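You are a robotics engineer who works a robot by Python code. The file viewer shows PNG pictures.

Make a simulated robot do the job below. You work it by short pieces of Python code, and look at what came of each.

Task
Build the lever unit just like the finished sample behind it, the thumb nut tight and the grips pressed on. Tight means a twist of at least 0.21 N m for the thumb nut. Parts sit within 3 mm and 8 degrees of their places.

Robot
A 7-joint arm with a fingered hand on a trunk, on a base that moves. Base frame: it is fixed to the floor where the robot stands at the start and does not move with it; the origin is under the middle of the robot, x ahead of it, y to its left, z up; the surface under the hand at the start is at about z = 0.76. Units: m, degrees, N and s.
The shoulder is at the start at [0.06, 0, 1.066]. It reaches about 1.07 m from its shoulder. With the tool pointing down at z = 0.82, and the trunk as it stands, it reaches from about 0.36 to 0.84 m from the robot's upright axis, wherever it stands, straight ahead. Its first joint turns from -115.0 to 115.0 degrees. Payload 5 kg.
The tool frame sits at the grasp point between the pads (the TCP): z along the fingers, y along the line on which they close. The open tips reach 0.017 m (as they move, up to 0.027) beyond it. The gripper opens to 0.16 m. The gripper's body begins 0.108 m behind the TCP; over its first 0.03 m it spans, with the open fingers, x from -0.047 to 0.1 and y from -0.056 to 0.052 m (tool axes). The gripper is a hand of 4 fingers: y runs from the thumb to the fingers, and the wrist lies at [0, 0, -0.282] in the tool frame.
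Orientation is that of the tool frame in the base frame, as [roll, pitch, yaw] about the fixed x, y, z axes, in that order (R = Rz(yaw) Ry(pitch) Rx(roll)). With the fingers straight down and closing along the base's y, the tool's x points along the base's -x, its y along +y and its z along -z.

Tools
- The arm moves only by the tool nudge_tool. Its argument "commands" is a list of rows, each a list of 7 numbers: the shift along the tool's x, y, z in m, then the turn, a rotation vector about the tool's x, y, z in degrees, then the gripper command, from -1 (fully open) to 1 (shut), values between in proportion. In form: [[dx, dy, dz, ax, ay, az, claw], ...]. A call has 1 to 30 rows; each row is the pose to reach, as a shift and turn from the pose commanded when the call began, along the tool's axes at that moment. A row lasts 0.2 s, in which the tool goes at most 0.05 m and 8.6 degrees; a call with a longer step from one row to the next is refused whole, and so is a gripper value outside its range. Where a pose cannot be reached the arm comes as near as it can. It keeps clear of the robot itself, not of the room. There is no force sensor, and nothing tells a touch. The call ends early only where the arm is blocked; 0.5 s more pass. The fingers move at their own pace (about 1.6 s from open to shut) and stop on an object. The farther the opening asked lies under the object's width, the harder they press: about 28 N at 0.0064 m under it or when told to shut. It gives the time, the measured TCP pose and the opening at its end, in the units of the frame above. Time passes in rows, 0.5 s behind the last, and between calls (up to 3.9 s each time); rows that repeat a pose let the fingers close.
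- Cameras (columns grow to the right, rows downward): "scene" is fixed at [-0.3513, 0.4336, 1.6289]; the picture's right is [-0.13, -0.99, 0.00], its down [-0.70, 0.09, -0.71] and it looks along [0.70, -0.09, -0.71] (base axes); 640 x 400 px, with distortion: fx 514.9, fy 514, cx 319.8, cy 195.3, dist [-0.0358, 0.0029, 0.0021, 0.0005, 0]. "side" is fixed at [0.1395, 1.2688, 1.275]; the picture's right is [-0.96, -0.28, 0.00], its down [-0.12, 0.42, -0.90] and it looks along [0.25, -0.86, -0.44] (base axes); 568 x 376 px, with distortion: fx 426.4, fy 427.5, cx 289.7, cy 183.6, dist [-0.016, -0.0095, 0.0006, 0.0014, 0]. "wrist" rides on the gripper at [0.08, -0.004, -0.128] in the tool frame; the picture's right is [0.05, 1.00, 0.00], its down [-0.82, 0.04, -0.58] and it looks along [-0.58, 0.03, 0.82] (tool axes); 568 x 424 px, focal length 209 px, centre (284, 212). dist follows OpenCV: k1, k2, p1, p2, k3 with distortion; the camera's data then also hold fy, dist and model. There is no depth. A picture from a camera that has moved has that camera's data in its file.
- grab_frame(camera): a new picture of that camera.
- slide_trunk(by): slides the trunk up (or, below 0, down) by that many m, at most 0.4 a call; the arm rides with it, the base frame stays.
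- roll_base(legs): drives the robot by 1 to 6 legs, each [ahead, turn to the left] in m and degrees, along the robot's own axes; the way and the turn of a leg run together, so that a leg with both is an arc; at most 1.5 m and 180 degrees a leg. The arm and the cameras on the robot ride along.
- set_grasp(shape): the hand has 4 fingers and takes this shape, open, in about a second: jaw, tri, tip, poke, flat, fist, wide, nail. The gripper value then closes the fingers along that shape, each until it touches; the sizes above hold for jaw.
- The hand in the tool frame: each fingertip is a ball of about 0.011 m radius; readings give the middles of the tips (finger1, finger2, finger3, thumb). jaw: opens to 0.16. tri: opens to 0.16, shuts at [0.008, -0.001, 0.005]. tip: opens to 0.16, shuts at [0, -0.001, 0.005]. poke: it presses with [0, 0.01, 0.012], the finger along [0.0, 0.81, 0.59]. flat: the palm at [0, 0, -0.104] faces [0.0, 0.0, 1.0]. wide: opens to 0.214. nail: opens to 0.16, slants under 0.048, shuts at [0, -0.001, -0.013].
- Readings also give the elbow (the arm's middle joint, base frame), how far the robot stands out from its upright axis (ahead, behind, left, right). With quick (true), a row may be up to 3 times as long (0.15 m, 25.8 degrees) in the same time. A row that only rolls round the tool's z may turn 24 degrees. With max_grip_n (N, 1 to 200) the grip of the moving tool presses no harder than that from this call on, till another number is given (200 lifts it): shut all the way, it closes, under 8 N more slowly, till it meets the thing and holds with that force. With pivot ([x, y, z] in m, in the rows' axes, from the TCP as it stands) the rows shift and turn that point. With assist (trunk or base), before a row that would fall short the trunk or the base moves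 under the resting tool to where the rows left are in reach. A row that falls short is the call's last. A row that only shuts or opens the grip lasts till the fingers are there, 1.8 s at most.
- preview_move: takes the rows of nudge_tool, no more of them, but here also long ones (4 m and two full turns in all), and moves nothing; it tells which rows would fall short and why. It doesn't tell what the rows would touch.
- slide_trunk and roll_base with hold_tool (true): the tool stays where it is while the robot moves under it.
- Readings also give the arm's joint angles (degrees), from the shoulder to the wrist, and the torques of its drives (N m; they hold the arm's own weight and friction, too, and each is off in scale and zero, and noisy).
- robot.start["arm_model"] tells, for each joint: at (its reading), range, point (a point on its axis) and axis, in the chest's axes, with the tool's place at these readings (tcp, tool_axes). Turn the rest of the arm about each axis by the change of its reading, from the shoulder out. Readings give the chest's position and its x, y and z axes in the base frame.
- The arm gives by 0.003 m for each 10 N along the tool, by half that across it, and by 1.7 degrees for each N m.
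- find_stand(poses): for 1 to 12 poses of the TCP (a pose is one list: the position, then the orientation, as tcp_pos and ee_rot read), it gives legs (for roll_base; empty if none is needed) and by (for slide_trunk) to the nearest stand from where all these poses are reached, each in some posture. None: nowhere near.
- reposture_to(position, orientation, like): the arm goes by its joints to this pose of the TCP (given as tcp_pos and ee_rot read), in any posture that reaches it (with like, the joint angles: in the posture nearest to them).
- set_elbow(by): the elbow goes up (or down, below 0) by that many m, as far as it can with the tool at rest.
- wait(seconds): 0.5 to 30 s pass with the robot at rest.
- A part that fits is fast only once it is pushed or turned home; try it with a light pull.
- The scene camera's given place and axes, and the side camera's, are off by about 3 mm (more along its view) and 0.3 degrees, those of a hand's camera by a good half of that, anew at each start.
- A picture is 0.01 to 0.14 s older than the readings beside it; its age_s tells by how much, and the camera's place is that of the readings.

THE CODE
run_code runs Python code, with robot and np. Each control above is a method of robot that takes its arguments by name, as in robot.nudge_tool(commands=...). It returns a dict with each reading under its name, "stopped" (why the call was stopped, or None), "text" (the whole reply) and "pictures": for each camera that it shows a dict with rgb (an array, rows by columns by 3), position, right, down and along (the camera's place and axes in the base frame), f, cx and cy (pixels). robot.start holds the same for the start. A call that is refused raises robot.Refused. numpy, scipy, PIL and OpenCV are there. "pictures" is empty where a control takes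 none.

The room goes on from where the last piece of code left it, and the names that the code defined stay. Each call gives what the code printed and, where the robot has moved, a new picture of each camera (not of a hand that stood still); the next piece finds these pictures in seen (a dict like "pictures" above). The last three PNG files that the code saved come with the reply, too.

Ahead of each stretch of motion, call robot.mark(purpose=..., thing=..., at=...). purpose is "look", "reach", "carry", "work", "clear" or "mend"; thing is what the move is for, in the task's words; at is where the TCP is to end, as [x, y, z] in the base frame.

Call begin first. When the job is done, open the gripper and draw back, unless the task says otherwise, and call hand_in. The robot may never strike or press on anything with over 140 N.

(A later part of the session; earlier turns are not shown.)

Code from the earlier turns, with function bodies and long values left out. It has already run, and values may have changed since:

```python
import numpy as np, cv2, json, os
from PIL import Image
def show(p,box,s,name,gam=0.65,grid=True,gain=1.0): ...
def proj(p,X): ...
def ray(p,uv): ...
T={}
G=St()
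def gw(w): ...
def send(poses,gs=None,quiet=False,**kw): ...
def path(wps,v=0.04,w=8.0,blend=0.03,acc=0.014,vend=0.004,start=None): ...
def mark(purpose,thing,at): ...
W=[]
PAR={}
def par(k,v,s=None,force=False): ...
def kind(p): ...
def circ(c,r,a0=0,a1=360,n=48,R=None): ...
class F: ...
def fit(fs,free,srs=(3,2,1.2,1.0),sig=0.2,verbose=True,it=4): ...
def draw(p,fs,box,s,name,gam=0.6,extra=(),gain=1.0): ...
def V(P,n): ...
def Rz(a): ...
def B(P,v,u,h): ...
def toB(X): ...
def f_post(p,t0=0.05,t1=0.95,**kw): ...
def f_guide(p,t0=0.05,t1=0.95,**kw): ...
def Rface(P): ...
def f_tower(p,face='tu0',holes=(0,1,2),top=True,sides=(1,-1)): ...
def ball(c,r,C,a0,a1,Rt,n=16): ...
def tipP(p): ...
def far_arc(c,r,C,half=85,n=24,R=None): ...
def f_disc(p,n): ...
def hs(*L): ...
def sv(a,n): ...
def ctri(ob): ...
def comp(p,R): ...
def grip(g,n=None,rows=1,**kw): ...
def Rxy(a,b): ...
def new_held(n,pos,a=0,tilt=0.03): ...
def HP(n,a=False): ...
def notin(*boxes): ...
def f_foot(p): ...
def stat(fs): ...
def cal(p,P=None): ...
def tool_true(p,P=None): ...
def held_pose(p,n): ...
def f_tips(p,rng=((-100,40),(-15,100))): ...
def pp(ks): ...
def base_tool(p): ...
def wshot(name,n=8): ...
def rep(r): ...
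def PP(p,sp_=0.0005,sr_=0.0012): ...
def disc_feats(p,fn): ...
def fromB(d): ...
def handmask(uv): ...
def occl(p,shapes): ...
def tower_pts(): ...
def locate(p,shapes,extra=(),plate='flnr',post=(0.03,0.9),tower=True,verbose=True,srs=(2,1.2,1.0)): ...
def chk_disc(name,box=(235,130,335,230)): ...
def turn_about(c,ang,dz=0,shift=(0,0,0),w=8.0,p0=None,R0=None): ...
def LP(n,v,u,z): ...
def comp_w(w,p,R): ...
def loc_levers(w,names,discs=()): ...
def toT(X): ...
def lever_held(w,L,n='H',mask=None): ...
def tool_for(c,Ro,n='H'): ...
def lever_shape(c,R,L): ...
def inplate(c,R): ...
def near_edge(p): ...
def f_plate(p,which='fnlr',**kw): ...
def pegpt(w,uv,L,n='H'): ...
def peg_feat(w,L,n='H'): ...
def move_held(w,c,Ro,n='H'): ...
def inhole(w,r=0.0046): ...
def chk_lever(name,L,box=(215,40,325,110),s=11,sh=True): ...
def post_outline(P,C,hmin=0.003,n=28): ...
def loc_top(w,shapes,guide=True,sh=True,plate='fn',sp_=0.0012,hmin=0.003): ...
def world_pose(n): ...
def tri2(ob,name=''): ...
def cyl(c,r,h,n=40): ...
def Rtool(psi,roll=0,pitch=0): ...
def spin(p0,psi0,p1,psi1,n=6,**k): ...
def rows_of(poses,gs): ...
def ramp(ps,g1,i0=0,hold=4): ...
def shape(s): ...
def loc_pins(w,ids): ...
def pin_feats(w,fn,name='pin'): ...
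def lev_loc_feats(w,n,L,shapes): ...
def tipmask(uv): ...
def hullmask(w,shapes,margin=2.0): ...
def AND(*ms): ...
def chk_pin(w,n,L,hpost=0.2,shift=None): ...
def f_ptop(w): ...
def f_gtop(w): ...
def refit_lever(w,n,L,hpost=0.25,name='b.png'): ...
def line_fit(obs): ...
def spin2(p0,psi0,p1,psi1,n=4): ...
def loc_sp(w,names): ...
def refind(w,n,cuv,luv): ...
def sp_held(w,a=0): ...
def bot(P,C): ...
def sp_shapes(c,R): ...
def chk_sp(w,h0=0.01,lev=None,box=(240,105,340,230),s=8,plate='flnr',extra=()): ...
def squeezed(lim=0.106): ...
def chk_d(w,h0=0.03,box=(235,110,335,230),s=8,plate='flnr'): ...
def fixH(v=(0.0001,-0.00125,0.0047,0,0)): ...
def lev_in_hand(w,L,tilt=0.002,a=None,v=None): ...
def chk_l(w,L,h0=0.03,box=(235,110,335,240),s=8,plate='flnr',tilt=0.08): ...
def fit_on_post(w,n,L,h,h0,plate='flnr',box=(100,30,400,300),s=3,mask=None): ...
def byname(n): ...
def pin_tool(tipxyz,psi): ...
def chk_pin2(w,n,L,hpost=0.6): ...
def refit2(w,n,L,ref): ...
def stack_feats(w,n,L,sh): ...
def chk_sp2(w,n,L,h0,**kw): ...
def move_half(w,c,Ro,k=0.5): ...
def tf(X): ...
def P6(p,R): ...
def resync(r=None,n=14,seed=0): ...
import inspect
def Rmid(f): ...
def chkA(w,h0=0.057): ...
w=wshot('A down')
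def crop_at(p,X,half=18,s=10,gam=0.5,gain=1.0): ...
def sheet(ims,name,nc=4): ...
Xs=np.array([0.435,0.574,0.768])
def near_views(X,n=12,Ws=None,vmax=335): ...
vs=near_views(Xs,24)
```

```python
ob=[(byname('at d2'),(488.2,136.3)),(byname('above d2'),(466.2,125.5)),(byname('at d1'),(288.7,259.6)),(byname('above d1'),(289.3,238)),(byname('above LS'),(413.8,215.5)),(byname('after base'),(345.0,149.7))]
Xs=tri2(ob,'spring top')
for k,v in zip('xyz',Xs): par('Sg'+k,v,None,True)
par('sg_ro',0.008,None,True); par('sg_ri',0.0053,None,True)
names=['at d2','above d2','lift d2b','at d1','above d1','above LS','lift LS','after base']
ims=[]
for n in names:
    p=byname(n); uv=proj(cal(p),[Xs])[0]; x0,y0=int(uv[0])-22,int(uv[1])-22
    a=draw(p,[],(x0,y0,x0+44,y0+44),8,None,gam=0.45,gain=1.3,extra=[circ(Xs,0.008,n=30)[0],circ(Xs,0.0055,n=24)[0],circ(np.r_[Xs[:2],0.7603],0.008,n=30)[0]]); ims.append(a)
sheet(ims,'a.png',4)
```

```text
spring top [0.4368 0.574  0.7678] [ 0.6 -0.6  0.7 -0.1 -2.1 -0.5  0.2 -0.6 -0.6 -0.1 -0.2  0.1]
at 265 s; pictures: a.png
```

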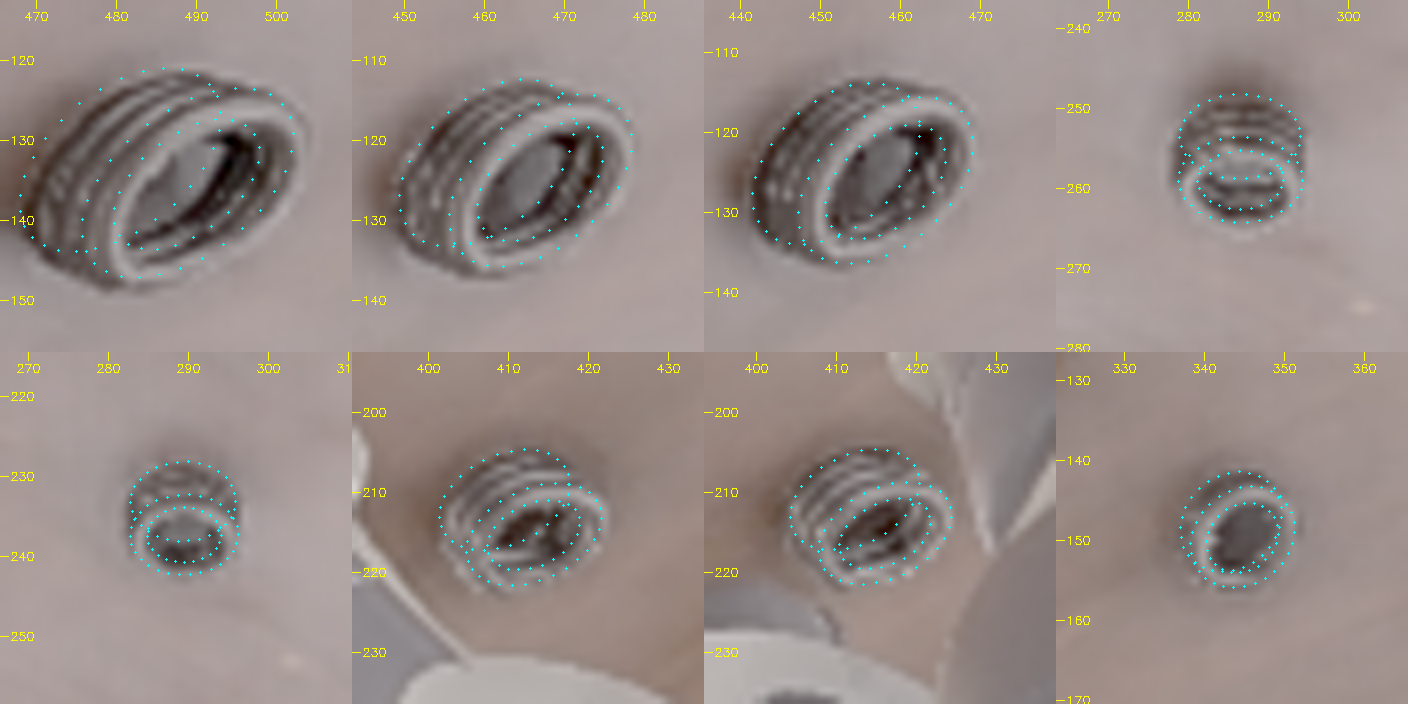

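```python
for n in ['at LL','lift LL','nail LL','nail LL2','at pin3','grip pin3','lift pin3','at d3','lift d3']:
    p=byname(n); print(n,p['tips'].round(4).tolist(),p['cp'].round(4))
ims=[show(byname(n),(184,120,384,270),4,None,gam=0.6) for n in ['nail LL','nail LL2','at pin3','lift pin3']]
sheet(ims,'a.png',2)
print(type(G.log[0]), G.log[0].keys() if hasattr(G.log[0],'keys') else None)
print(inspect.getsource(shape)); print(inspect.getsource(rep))
```

```text
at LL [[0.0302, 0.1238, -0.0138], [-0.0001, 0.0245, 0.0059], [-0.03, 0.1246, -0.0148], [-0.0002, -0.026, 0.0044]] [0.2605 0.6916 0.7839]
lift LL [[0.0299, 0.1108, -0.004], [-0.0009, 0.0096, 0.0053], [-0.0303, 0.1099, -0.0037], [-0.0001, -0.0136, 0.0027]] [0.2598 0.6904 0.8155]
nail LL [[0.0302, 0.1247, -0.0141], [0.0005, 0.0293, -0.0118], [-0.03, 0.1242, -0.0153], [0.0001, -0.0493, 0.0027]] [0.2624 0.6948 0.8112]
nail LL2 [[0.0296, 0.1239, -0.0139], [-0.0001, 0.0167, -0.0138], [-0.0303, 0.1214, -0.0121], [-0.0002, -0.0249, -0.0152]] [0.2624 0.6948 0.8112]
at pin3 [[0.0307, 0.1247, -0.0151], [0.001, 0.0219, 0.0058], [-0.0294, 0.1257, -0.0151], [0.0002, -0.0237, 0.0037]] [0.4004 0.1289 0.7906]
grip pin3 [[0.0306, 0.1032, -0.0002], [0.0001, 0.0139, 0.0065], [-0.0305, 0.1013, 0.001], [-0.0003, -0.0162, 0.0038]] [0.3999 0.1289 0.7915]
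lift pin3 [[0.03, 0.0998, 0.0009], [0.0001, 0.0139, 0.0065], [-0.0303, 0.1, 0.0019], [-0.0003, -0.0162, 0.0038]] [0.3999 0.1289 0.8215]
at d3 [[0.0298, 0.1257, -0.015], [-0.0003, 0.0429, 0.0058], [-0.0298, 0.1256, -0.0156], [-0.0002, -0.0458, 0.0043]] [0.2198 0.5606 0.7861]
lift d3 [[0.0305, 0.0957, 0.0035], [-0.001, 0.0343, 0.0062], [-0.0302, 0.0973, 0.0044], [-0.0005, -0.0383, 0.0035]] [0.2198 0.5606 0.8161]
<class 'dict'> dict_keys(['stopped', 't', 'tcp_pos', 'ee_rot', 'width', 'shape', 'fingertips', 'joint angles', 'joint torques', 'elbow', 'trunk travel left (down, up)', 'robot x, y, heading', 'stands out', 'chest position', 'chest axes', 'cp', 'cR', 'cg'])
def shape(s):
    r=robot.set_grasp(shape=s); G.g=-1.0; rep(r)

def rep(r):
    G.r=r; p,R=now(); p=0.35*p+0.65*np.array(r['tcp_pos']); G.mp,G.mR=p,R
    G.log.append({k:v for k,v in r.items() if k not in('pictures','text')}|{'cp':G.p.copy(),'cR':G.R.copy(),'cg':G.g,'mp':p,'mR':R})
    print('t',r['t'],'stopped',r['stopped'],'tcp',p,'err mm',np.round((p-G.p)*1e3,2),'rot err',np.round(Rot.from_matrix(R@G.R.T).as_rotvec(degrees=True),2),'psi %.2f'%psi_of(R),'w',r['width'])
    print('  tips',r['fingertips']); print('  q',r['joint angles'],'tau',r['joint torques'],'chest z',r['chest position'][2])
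at 265 s; pictures: a.png
```

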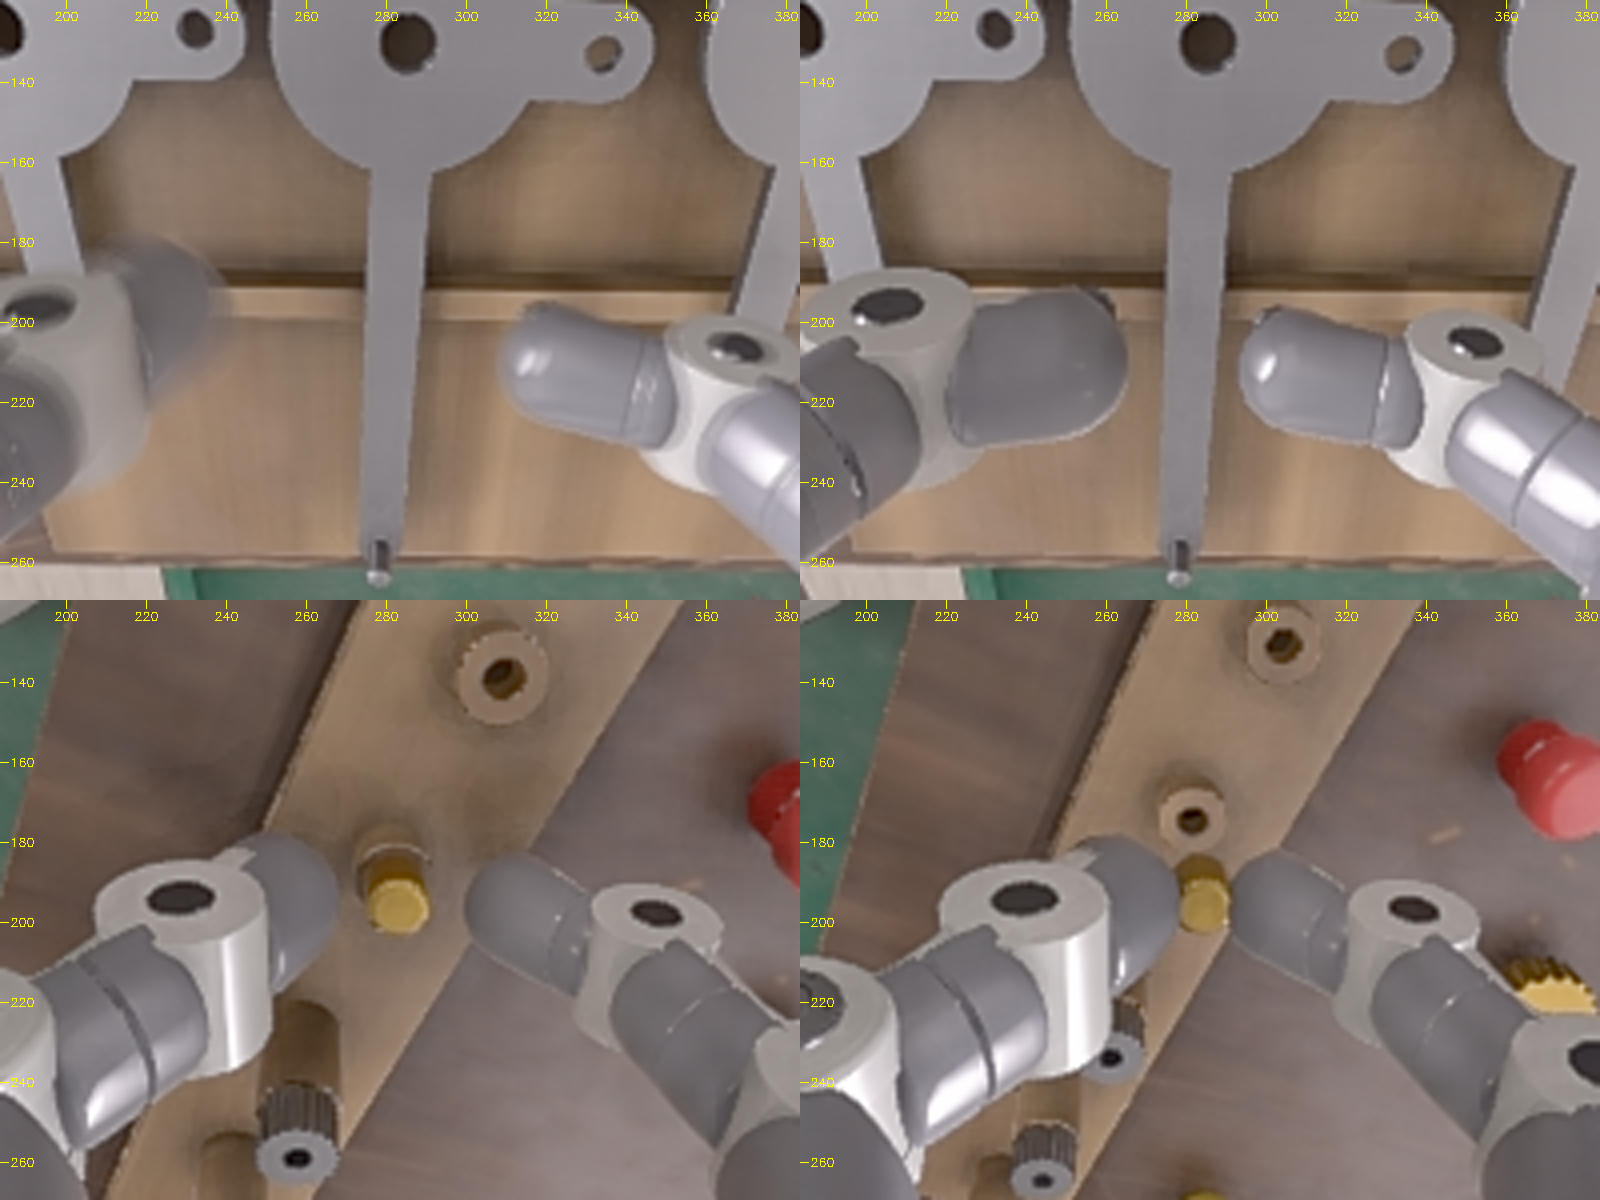

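```python
Xn=np.array([0.5149,0.1535,0.772])
vs=near_views(Xn,12,vmax=360)
sheet([crop_at(p,Xn,36,5,0.55,1.1) for p in vs],'a.png',4)
Xsn=np.array([0.6194,0.4442,0.855])
vs=near_views(Xsn,12,vmax=335)
sheet([crop_at(p,Xsn,36,5,0.55,1.1) for p in vs],'b.png',4)
```

```text
at 265 s; pictures: a.png, b.png
```

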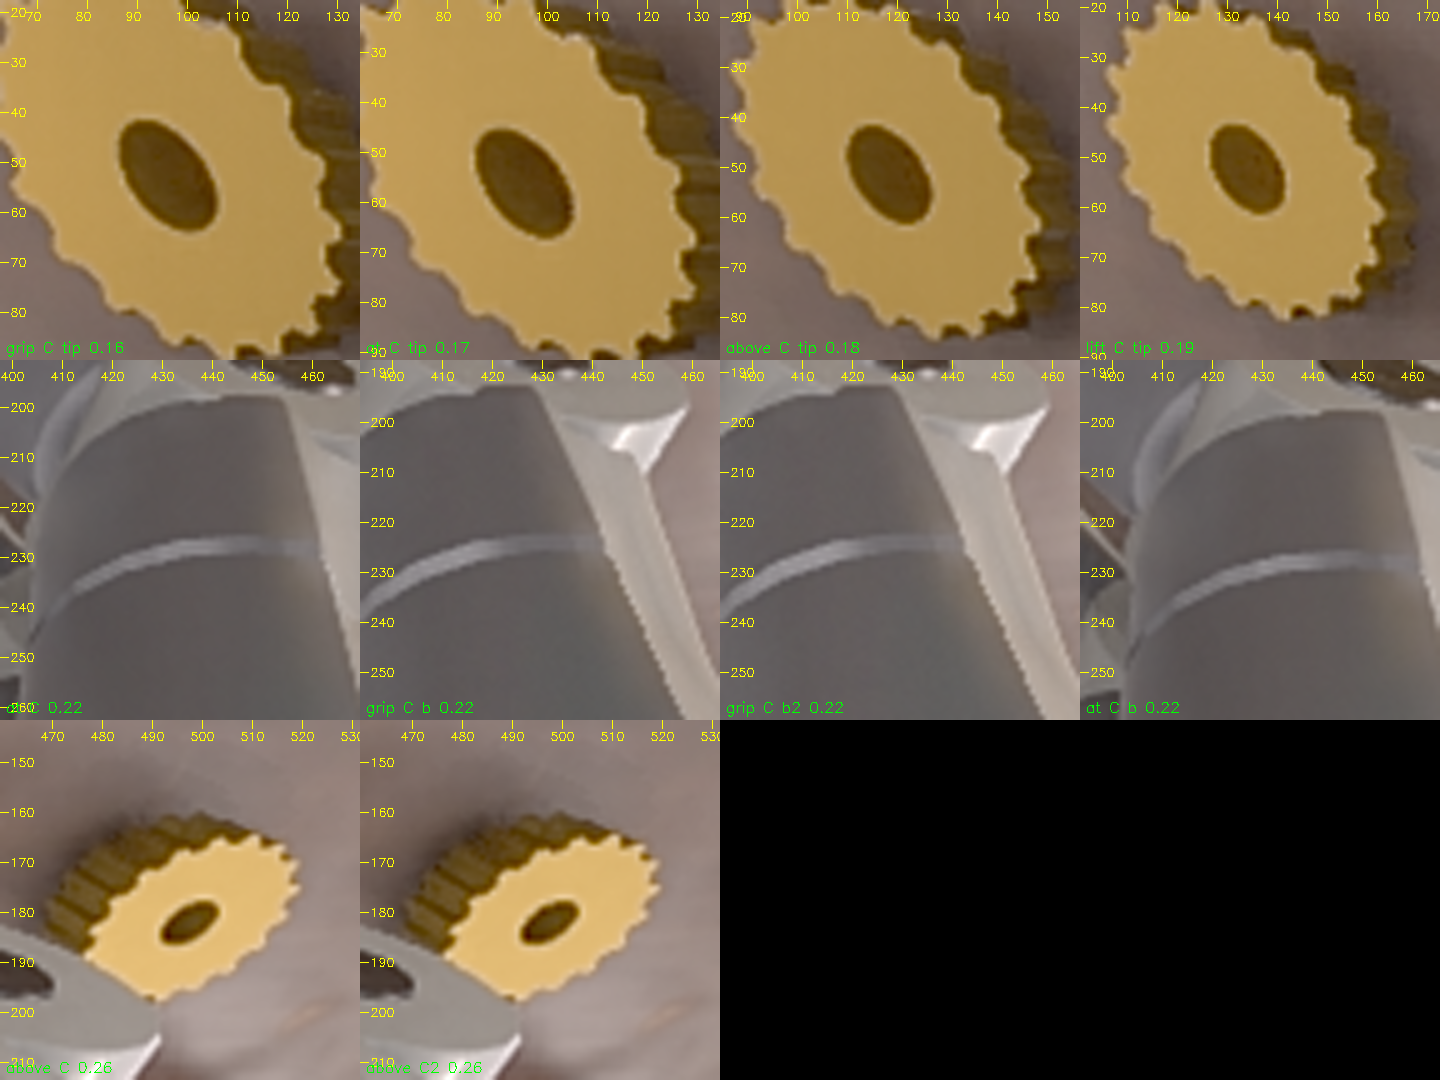

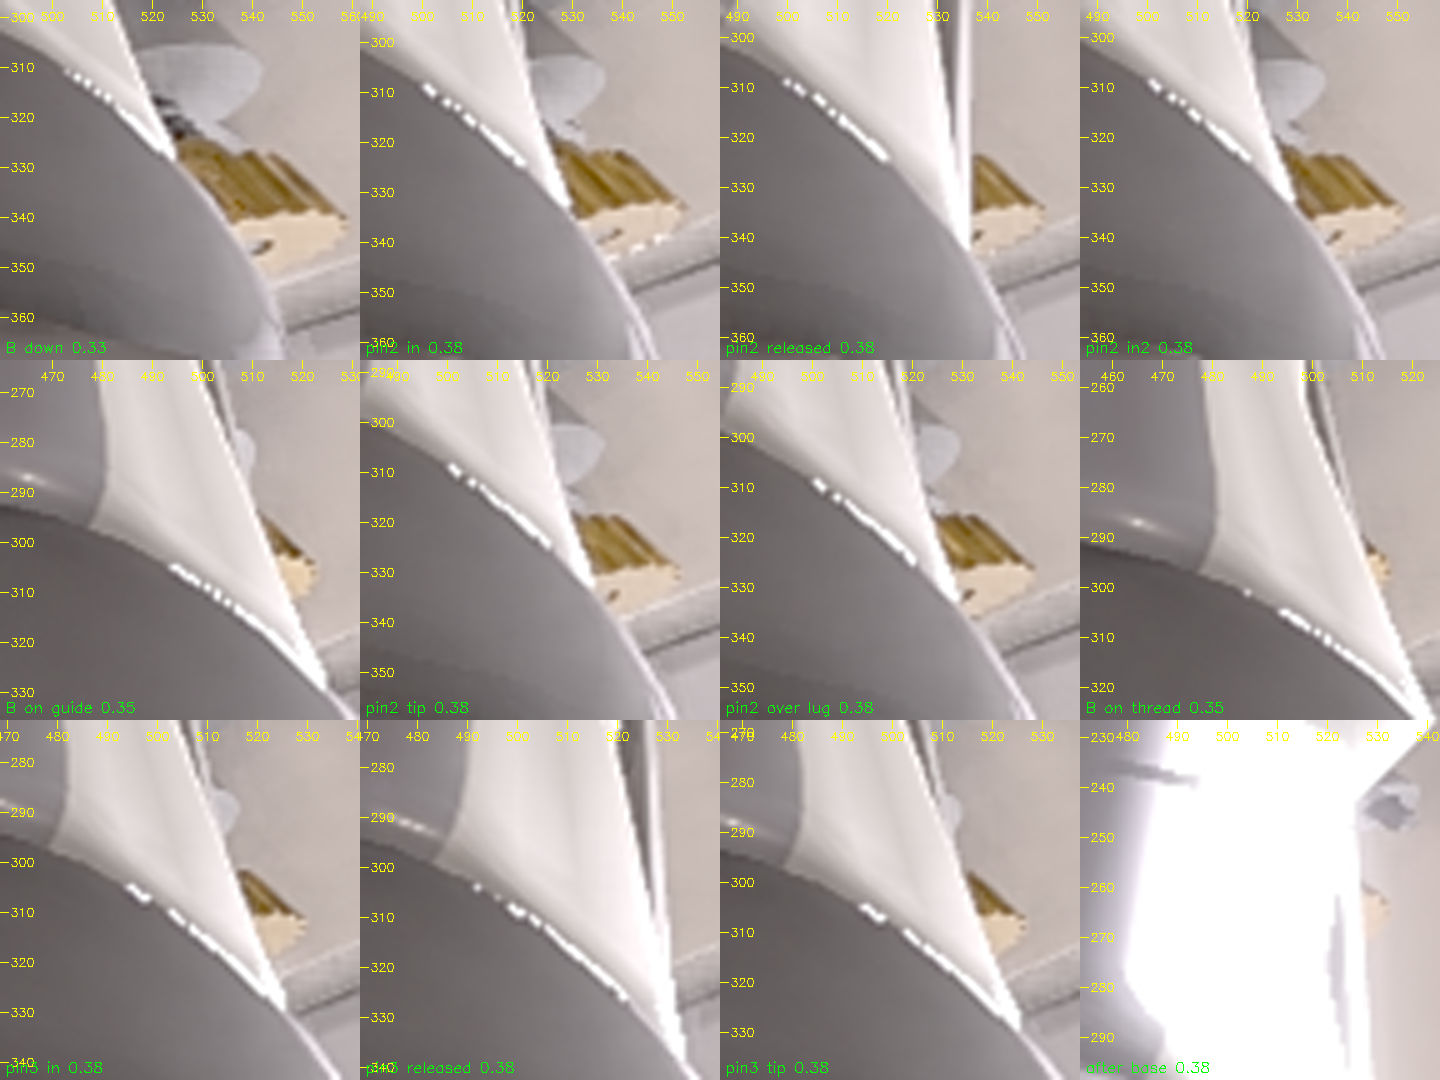

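```python
ims=[crop_at(byname(n),Xn,30,6,0.5,1.2) for n in ['A over post','A down','above pin3','at pin3','lift pin3','above B','at B','lift B','above pin2','pin1 over lug','above pin1','start']]
sheet(ims,'a.png',4)
cand=[]
for p in W:
    q=cal(p); d=Xsn-q['position']; z=d@q['R'][2]
    if z<0.05: continue
    uv=proj(q,[Xsn])[0]
    if 30<uv[0]<540 and 30<uv[1]<400 and handmask(np.array([uv]))[0]: cand.append((round(z,3),p['name'],uv.round()))
print(sorted(cand,key=lambda t:t[0])[:40])
```

```text
[(np.float64(0.442), 'start', array([370., 176.]))]
at 265 s; pictures: a.png
```

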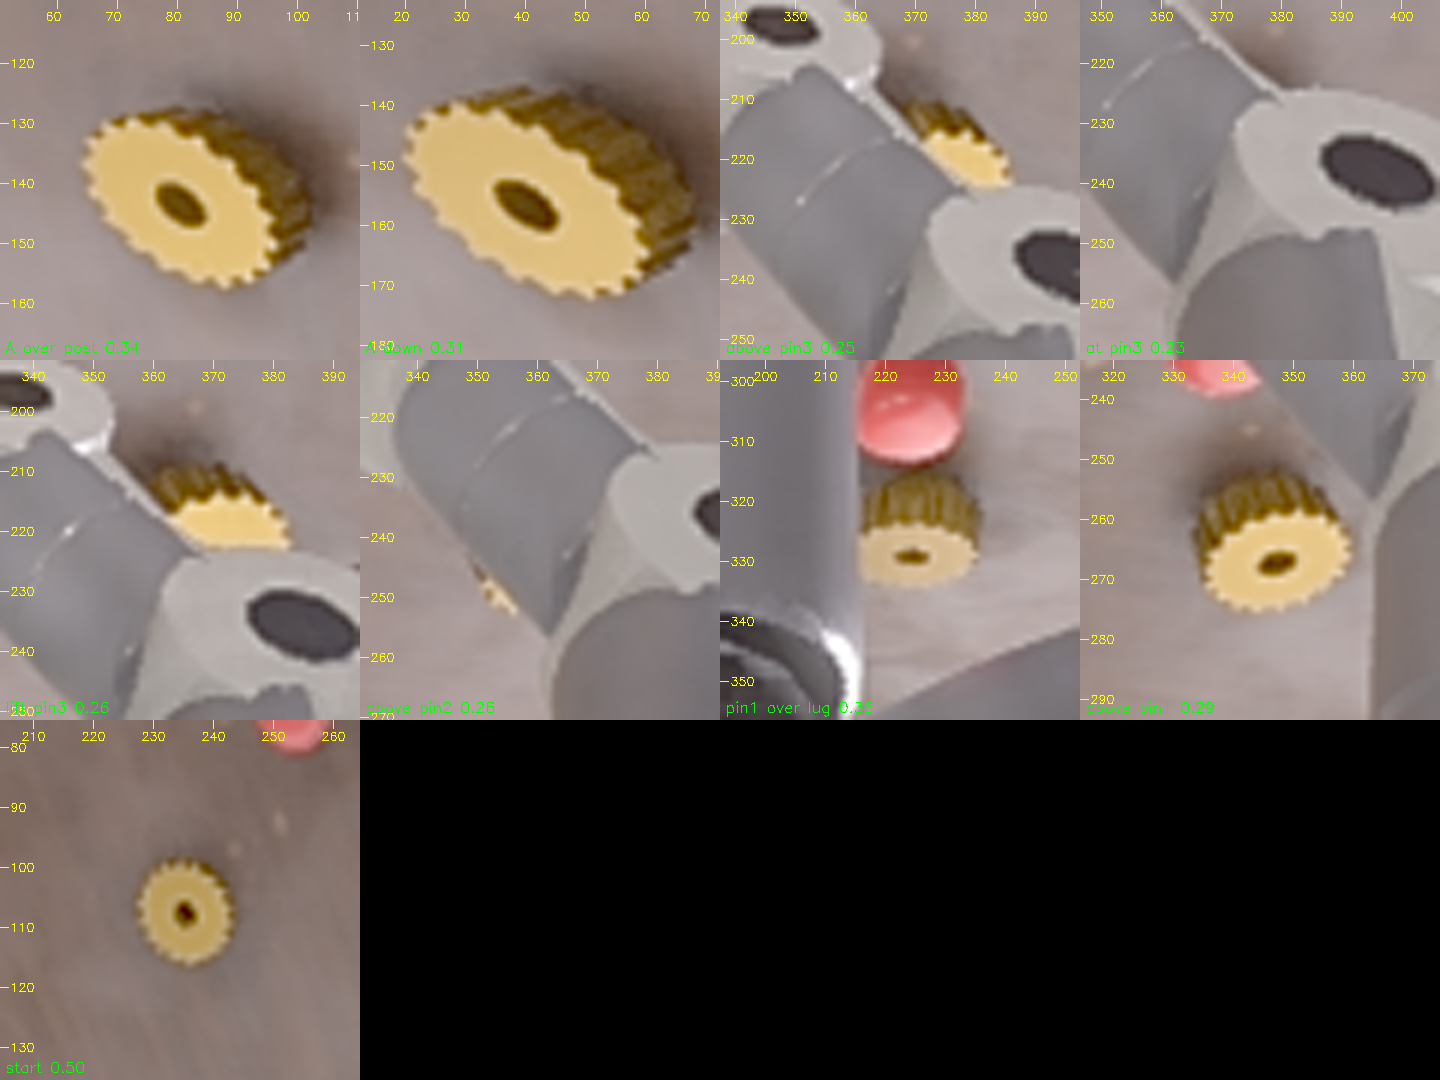

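```python
ob=[(byname('A over post'),(80.3,143.3)),(byname('A down'),(40.0,156.5)),(byname('above pin1'),(347.2,267.0)),(byname('pin1 over lug'),(224.0,329.0)),(byname('above C tip'),(118.2,52.2)),(byname('lift C tip'),(133.7,52.0)),(byname('above C'),(497.2,181.7))]
Xn=tri2(ob,'nut top')
for k,v in zip('xyz',Xn): par('N'+k,v,None,True)
par('n_ri',0.0043,None,True)
fs=[F(p,lambda P,C:circ(V(P,'N'),P['n_ri'],n=24),name='nhole',pol=0) for p,_ in ob]
ks=sum([PP(p,0.0006,0.001) for p,_ in ob if p['name'] in('above C tip','lift C tip','above C','above pin1')],[])
fit(fs,['Nx','Ny','Nz','n_ri']+ks,srs=(2,1.5,1),verbose=0); print(V(PAR,'N'),PAR['n_ri']); stat(fs)
Xn=V(PAR,'N')
ims=[]
for p,_ in ob:
    uv=proj(cal(p),[Xn])[0]; h=48 if 'tip' in p['name'] else 32; x0,y0=max(0,int(uv[0])-h),max(0,int(uv[1])-h)
    a=draw(p,fs,(x0,y0,x0+2*h,y0+2*h),192//h,None,gam=0.5,gain=1.2,extra=[circ(Xn,0.018,n=40)[0],circ(np.r_[Xn[:2],0.7603],0.018,n=40)[0]]); ims.append(a)
sheet(ims,'a.png',4)
ims=[show(byname('A over post'),(205,265,275,350),10,None,gam=0.55,gain=1.2),show(byname('A on thread'),(200,275,270,360),10,None,gam=0.55,gain=1.2)]
sheet(ims,'b.png',2)
```

```text
nut top [0.5152 0.155  0.776 ] [ 0.3 -0.2  1.2 -0.3  0.5 -0.4  0.2  0.8 -0.1 -1.1  1.2  1.5  2.   0.2]
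[0.5163 0.1548 0.7757] 0.004350886816147485
A over post/nhole n24 0.08(0.06); A down/nhole n24 0.42(0.05); above pin1/nhole n24 0.22(0.22); pin1 over lug/nhole n24 0.43(0.28); above C tip/nhole n24 0.07(-0.06); lift C tip/nhole n24 0.07(-0.06); above C/nhole n24 0.07(0.07)
at 265 s; pictures: a.png, b.png
```

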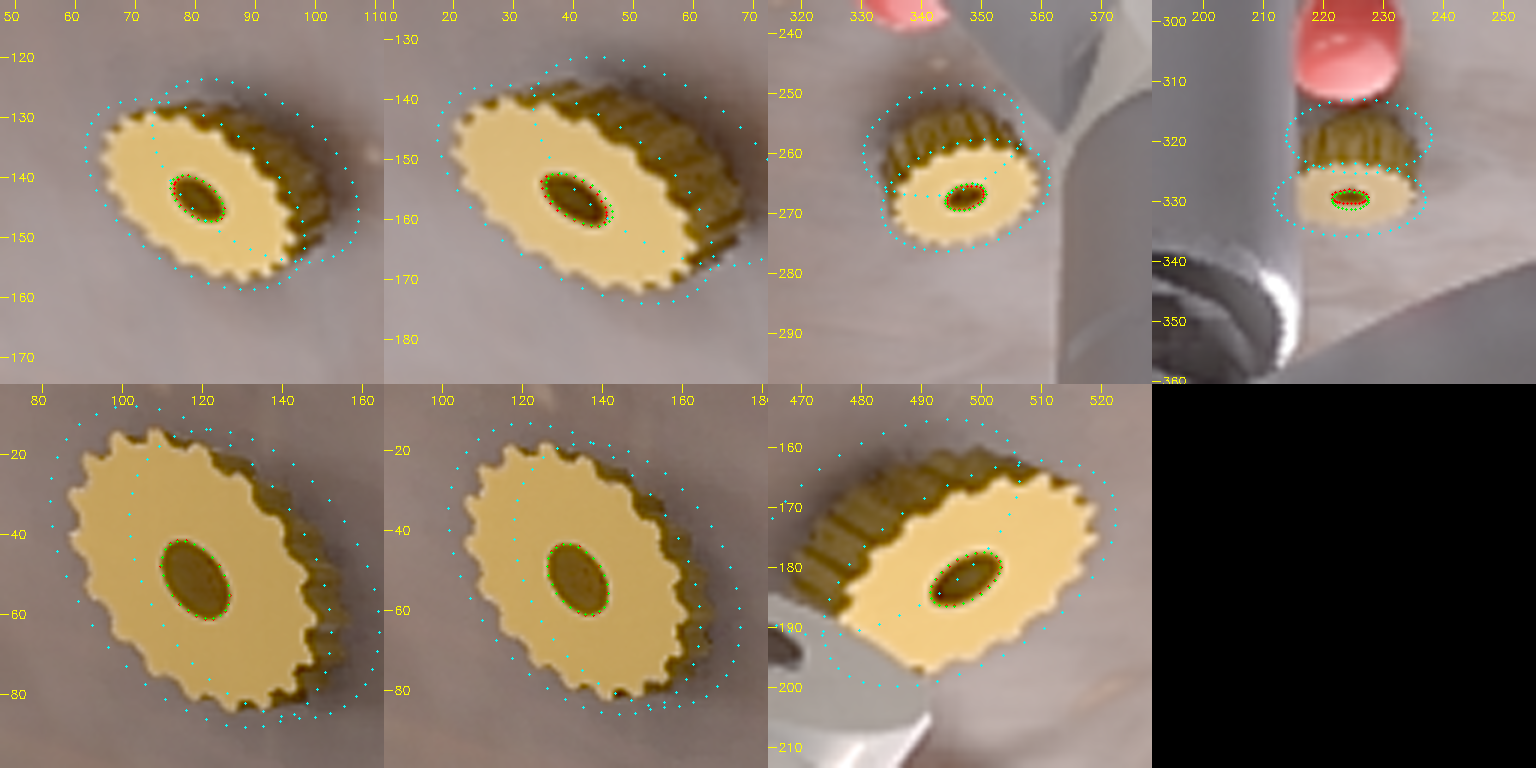

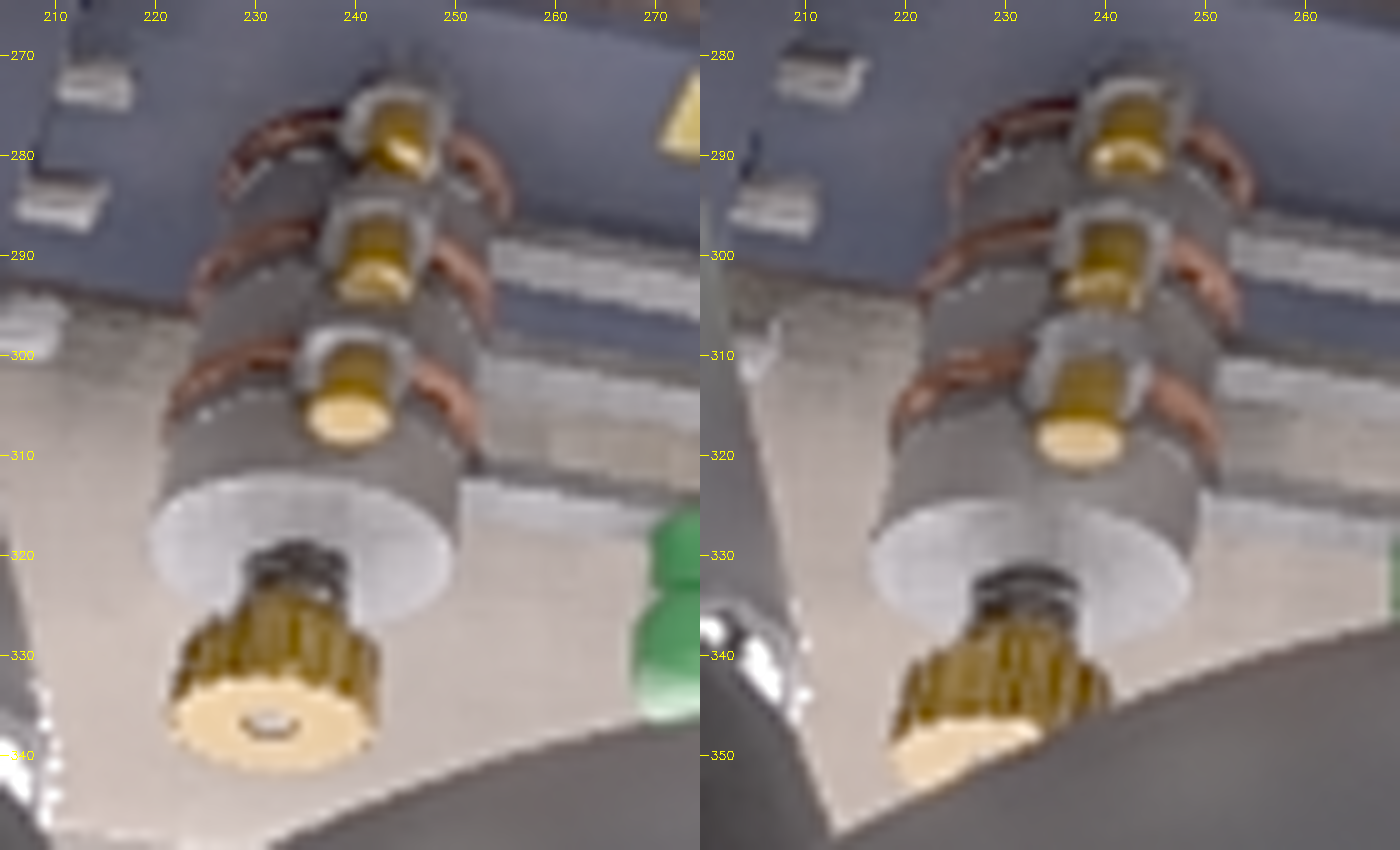

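```python
pu=np.r_[G.p[:2],0.893]
mark('clear','spacer',pu)
ps=[(G.p.copy(),G.R.copy())]*3; gs=[gw(0.050),gw(0.056),gw(0.061)]
up=path([(pu+[0.002,0.006,0],Rtool(33,0.5))],v=0.025)
r=send(ps+up,gs+[gw(0.064)]*len(up))
w=wshot('A released')
show(w,(200,100,360,260),6,'a.png')
```

```text
t 267.6 stopped None tcp [0.3697 0.34   0.8934] err mm [-0.09  0.8   0.39] rot err [0.15 0.02 0.  ] psi 33.01 w 0.0633
  tips [[0.0301, 0.1234, -0.0148], [-0.0007, 0.0425, 0.0059], [-0.0294, 0.1238, -0.0146], [-0.0002, -0.0438, 0.0045]]
  q [47.3, 11.5, 21.6, 126.8, -18.3, 49.8, -115.7] tau [-0.04, -14.57, 0.77, -6.17, 0.11, 0.3, -0.06] chest z 1.0656
at 268 s; pictures: scene, wrist, side, a.png
```

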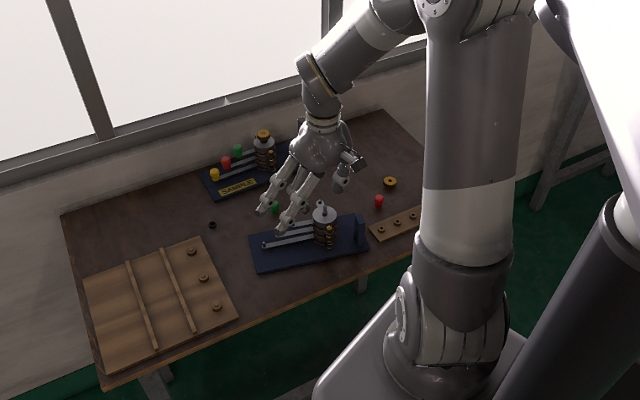

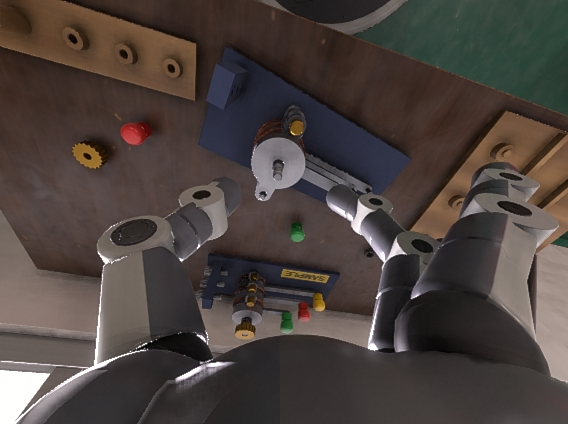

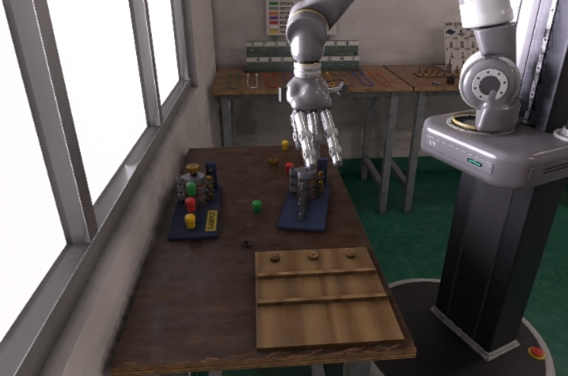

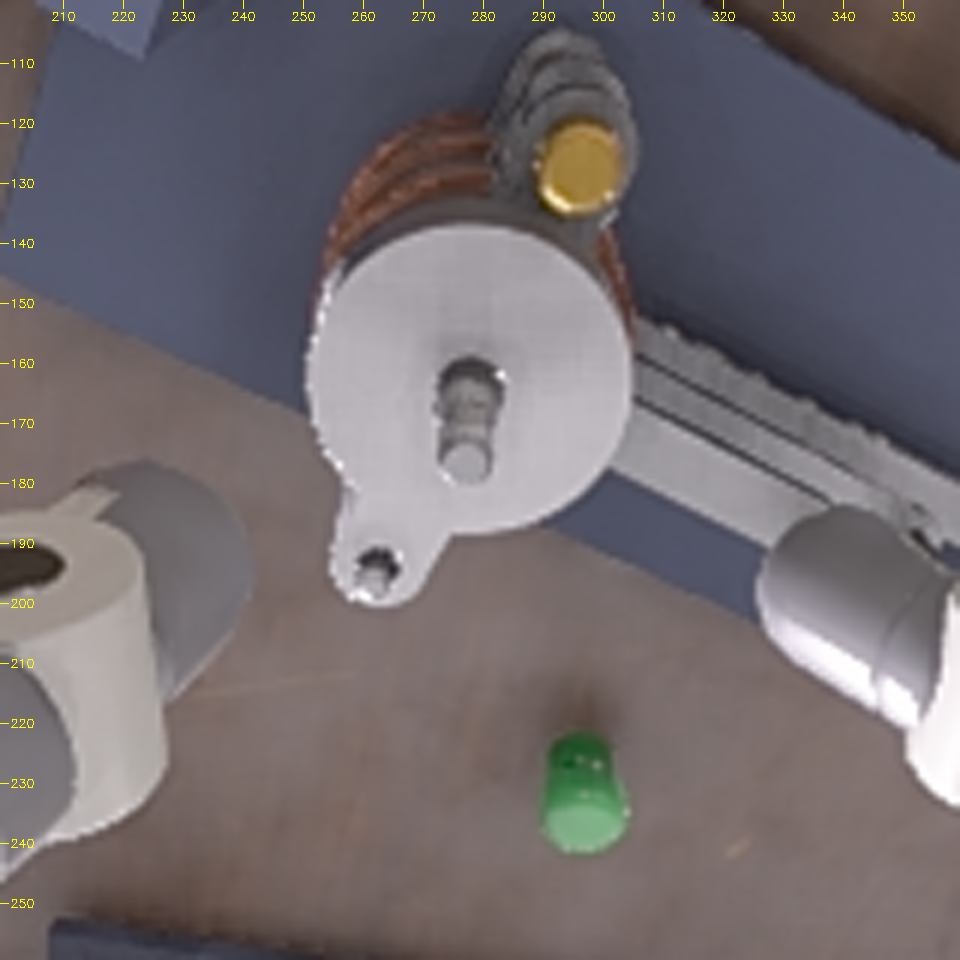

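```python
Xs=np.array([0.4368,0.574,0.7692])
Rs_=Rtool(-10,0)
ph=np.r_[Xs[:2],0.790]-Rs_@[0,-0.002,0]
mark('reach','spring',np.r_[ph[:2],0.760])
shape('nail')
ps=path([(np.array([0.405,0.47,0.885]),Rtool(8)),(ph+[0,-0.005,0.03],Rtool(-9)),(ph,Rs_,0.015)],v=0.04,blend=0.02)
print(len(ps))
r=send(ps,ramp(ps,gw(0.028),0,3))
w=wshot('above spring')
draw(w,[],(200,110,370,270),6,'a.png',extra=[circ(Xs,0.008,n=30)[0],circ(np.r_[Xs[:2],0.7603],0.008,n=30)[0]])
```

```text
t 268.5 stopped None tcp [0.3696 0.3399 0.893 ] err mm [-0.19  0.78 -0.04] rot err [0.15 0.1  0.03] psi 33.03 w 0.1598
  tips [[0.0301, 0.1234, -0.0148], [0.0007, 0.0905, 0.0077], [-0.0294, 0.1238, -0.0146], [0.0006, -0.0911, 0.0049]]
  q [47.3, 11.6, 21.6, 126.7, -18.3, 49.8, -115.8] tau [0.0, -15.05, 0.75, -5.69, 0.15, 0.2, -0.06] chest z 1.0656
11
t 271.2 stopped None tcp [0.4385 0.5766 0.7917] err mm [1.38 0.61 1.69] rot err [-0.24  0.02 -0.31] psi -10.31 w 0.0304
  tips [[0.0301, 0.1234, -0.0148], [0.0004, 0.0245, -0.0115], [-0.0294, 0.1238, -0.0146], [0.0005, -0.0296, -0.0144]]
  q [16.0, 41.0, 14.2, 97.3, -27.0, 50.7, -45.9] tau [0.45, -26.03, 2.42, -5.65, 0.21, -0.03, -0.1] chest z 1.0653
at 271 s; pictures: scene, wrist, side, a.png
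```

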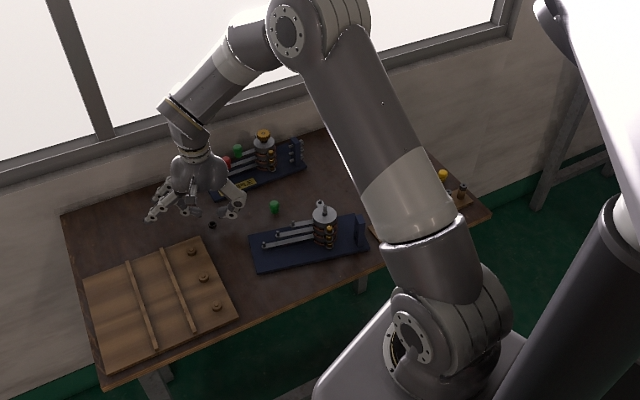

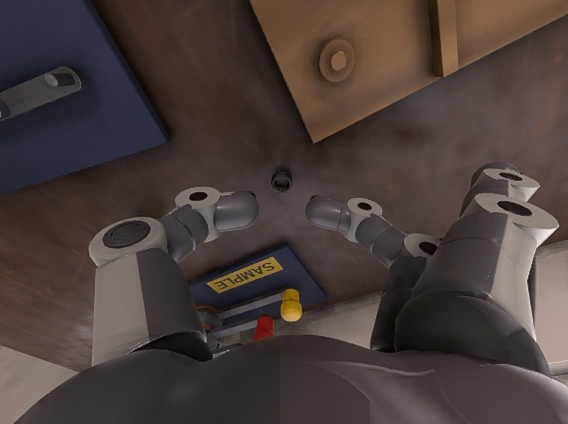

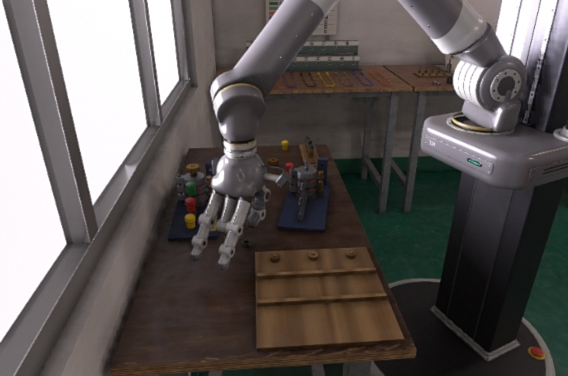

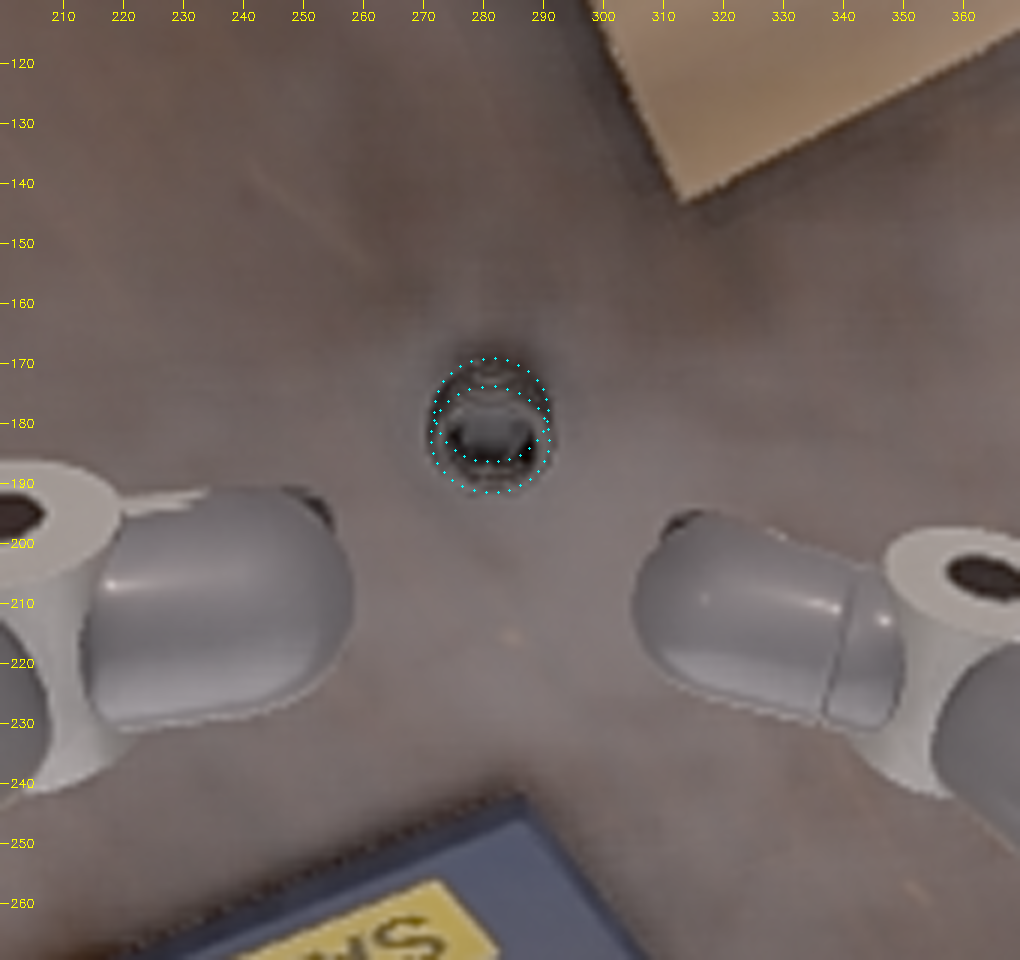

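```python
def tool_pt(w,uv,zt):
    q=cal(w); tp,Rt=tool_true(w); d=Rt.T@ray(q,uv)[0]; c=Rt.T@(q['position']-tp); return c+d*(zt-c[2])/d[2]
for zt in(-0.004,-0.002,0,0.002): print(zt,tool_pt(w,(254,195),zt)*1e3,tool_pt(w,(310.5,197.5),zt)*1e3)
tp,Rt=tool_true(w); print('spring in tool',Rt.T@(Xs-tp)*1e3,'true-cmd',(tp-w['cp'])*1e3)
show(w,(255,155,310,205),16,'a.png',gam=0.5,gain=1.5)
```

```text
-0.004 [  4.7803 -21.5137  -4.    ] [ 4.8594 17.8033 -4.    ]
-0.002 [  3.5756 -21.7814  -2.    ] [ 3.656  18.1657 -2.    ]
0 [  2.371 -22.049   0.   ] [ 2.4525 18.5281  0.    ]
0.002 [  1.1663 -22.3167   2.    ] [ 1.2491 18.8905  2.    ]
spring in tool [ 1.2446 -2.7491 22.4984] true-cmd [1.3764 0.6062 1.6873]
at 271 s; pictures: a.png
```

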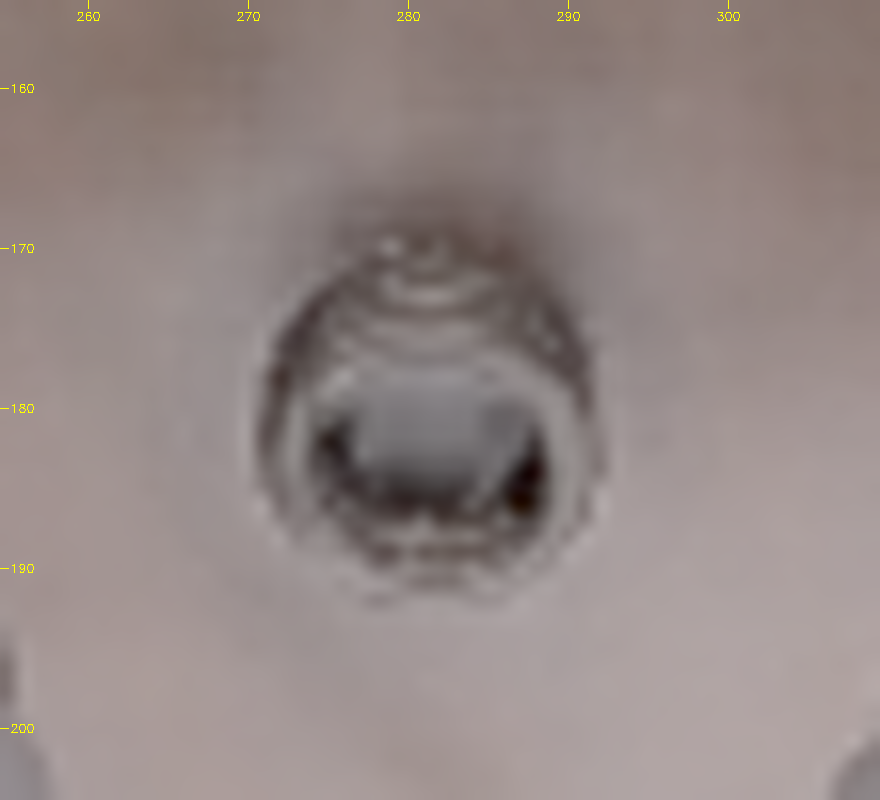

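```python
off=tp-w['cp']
pc=np.r_[Xs[:2],0.7583]-Rs_@[0.0003,-0.0015,0]-0.6*off
mark('reach','spring',pc)
ps=path([(pc,Rs_)],v=0.012,vend=0.003)
r=send(ps,gw(0.024))
w=wshot('at spring')
tp,Rt=tool_true(w); print('spring in tool',Rt.T@(Xs-tp)*1e3,'true-cmd',(tp-w['cp'])*1e3)
draw(w,[],(230,160,340,250),9,'a.png',gam=0.5,gain=1.3,extra=[circ(Xs,0.008,n=30)[0],circ(np.r_[Xs[:2],0.7603],0.008,n=30)[0]])
```

```text
t 272.5 stopped None tcp [0.4361 0.5754 0.7584] err mm [-0.42  0.29  1.1 ] rot err [-0.1  -0.07 -0.22] psi -10.22 w 0.0243
  tips [[0.0299, 0.1223, -0.0115], [-0.0006, 0.0215, -0.0125], [-0.0295, 0.1218, -0.0125], [0.0, -0.024, -0.0144]]
  q [15.4, 44.1, 13.4, 97.6, -26.8, 46.5, -43.9] tau [-0.13, -24.91, 2.41, -3.96, 0.19, 0.15, -0.13] chest z 1.0653
spring in tool [ -0.9324  -1.2253 -10.8073] true-cmd [-0.4175  0.2915  1.102 ]
at 273 s; pictures: scene, wrist, side, a.png
```

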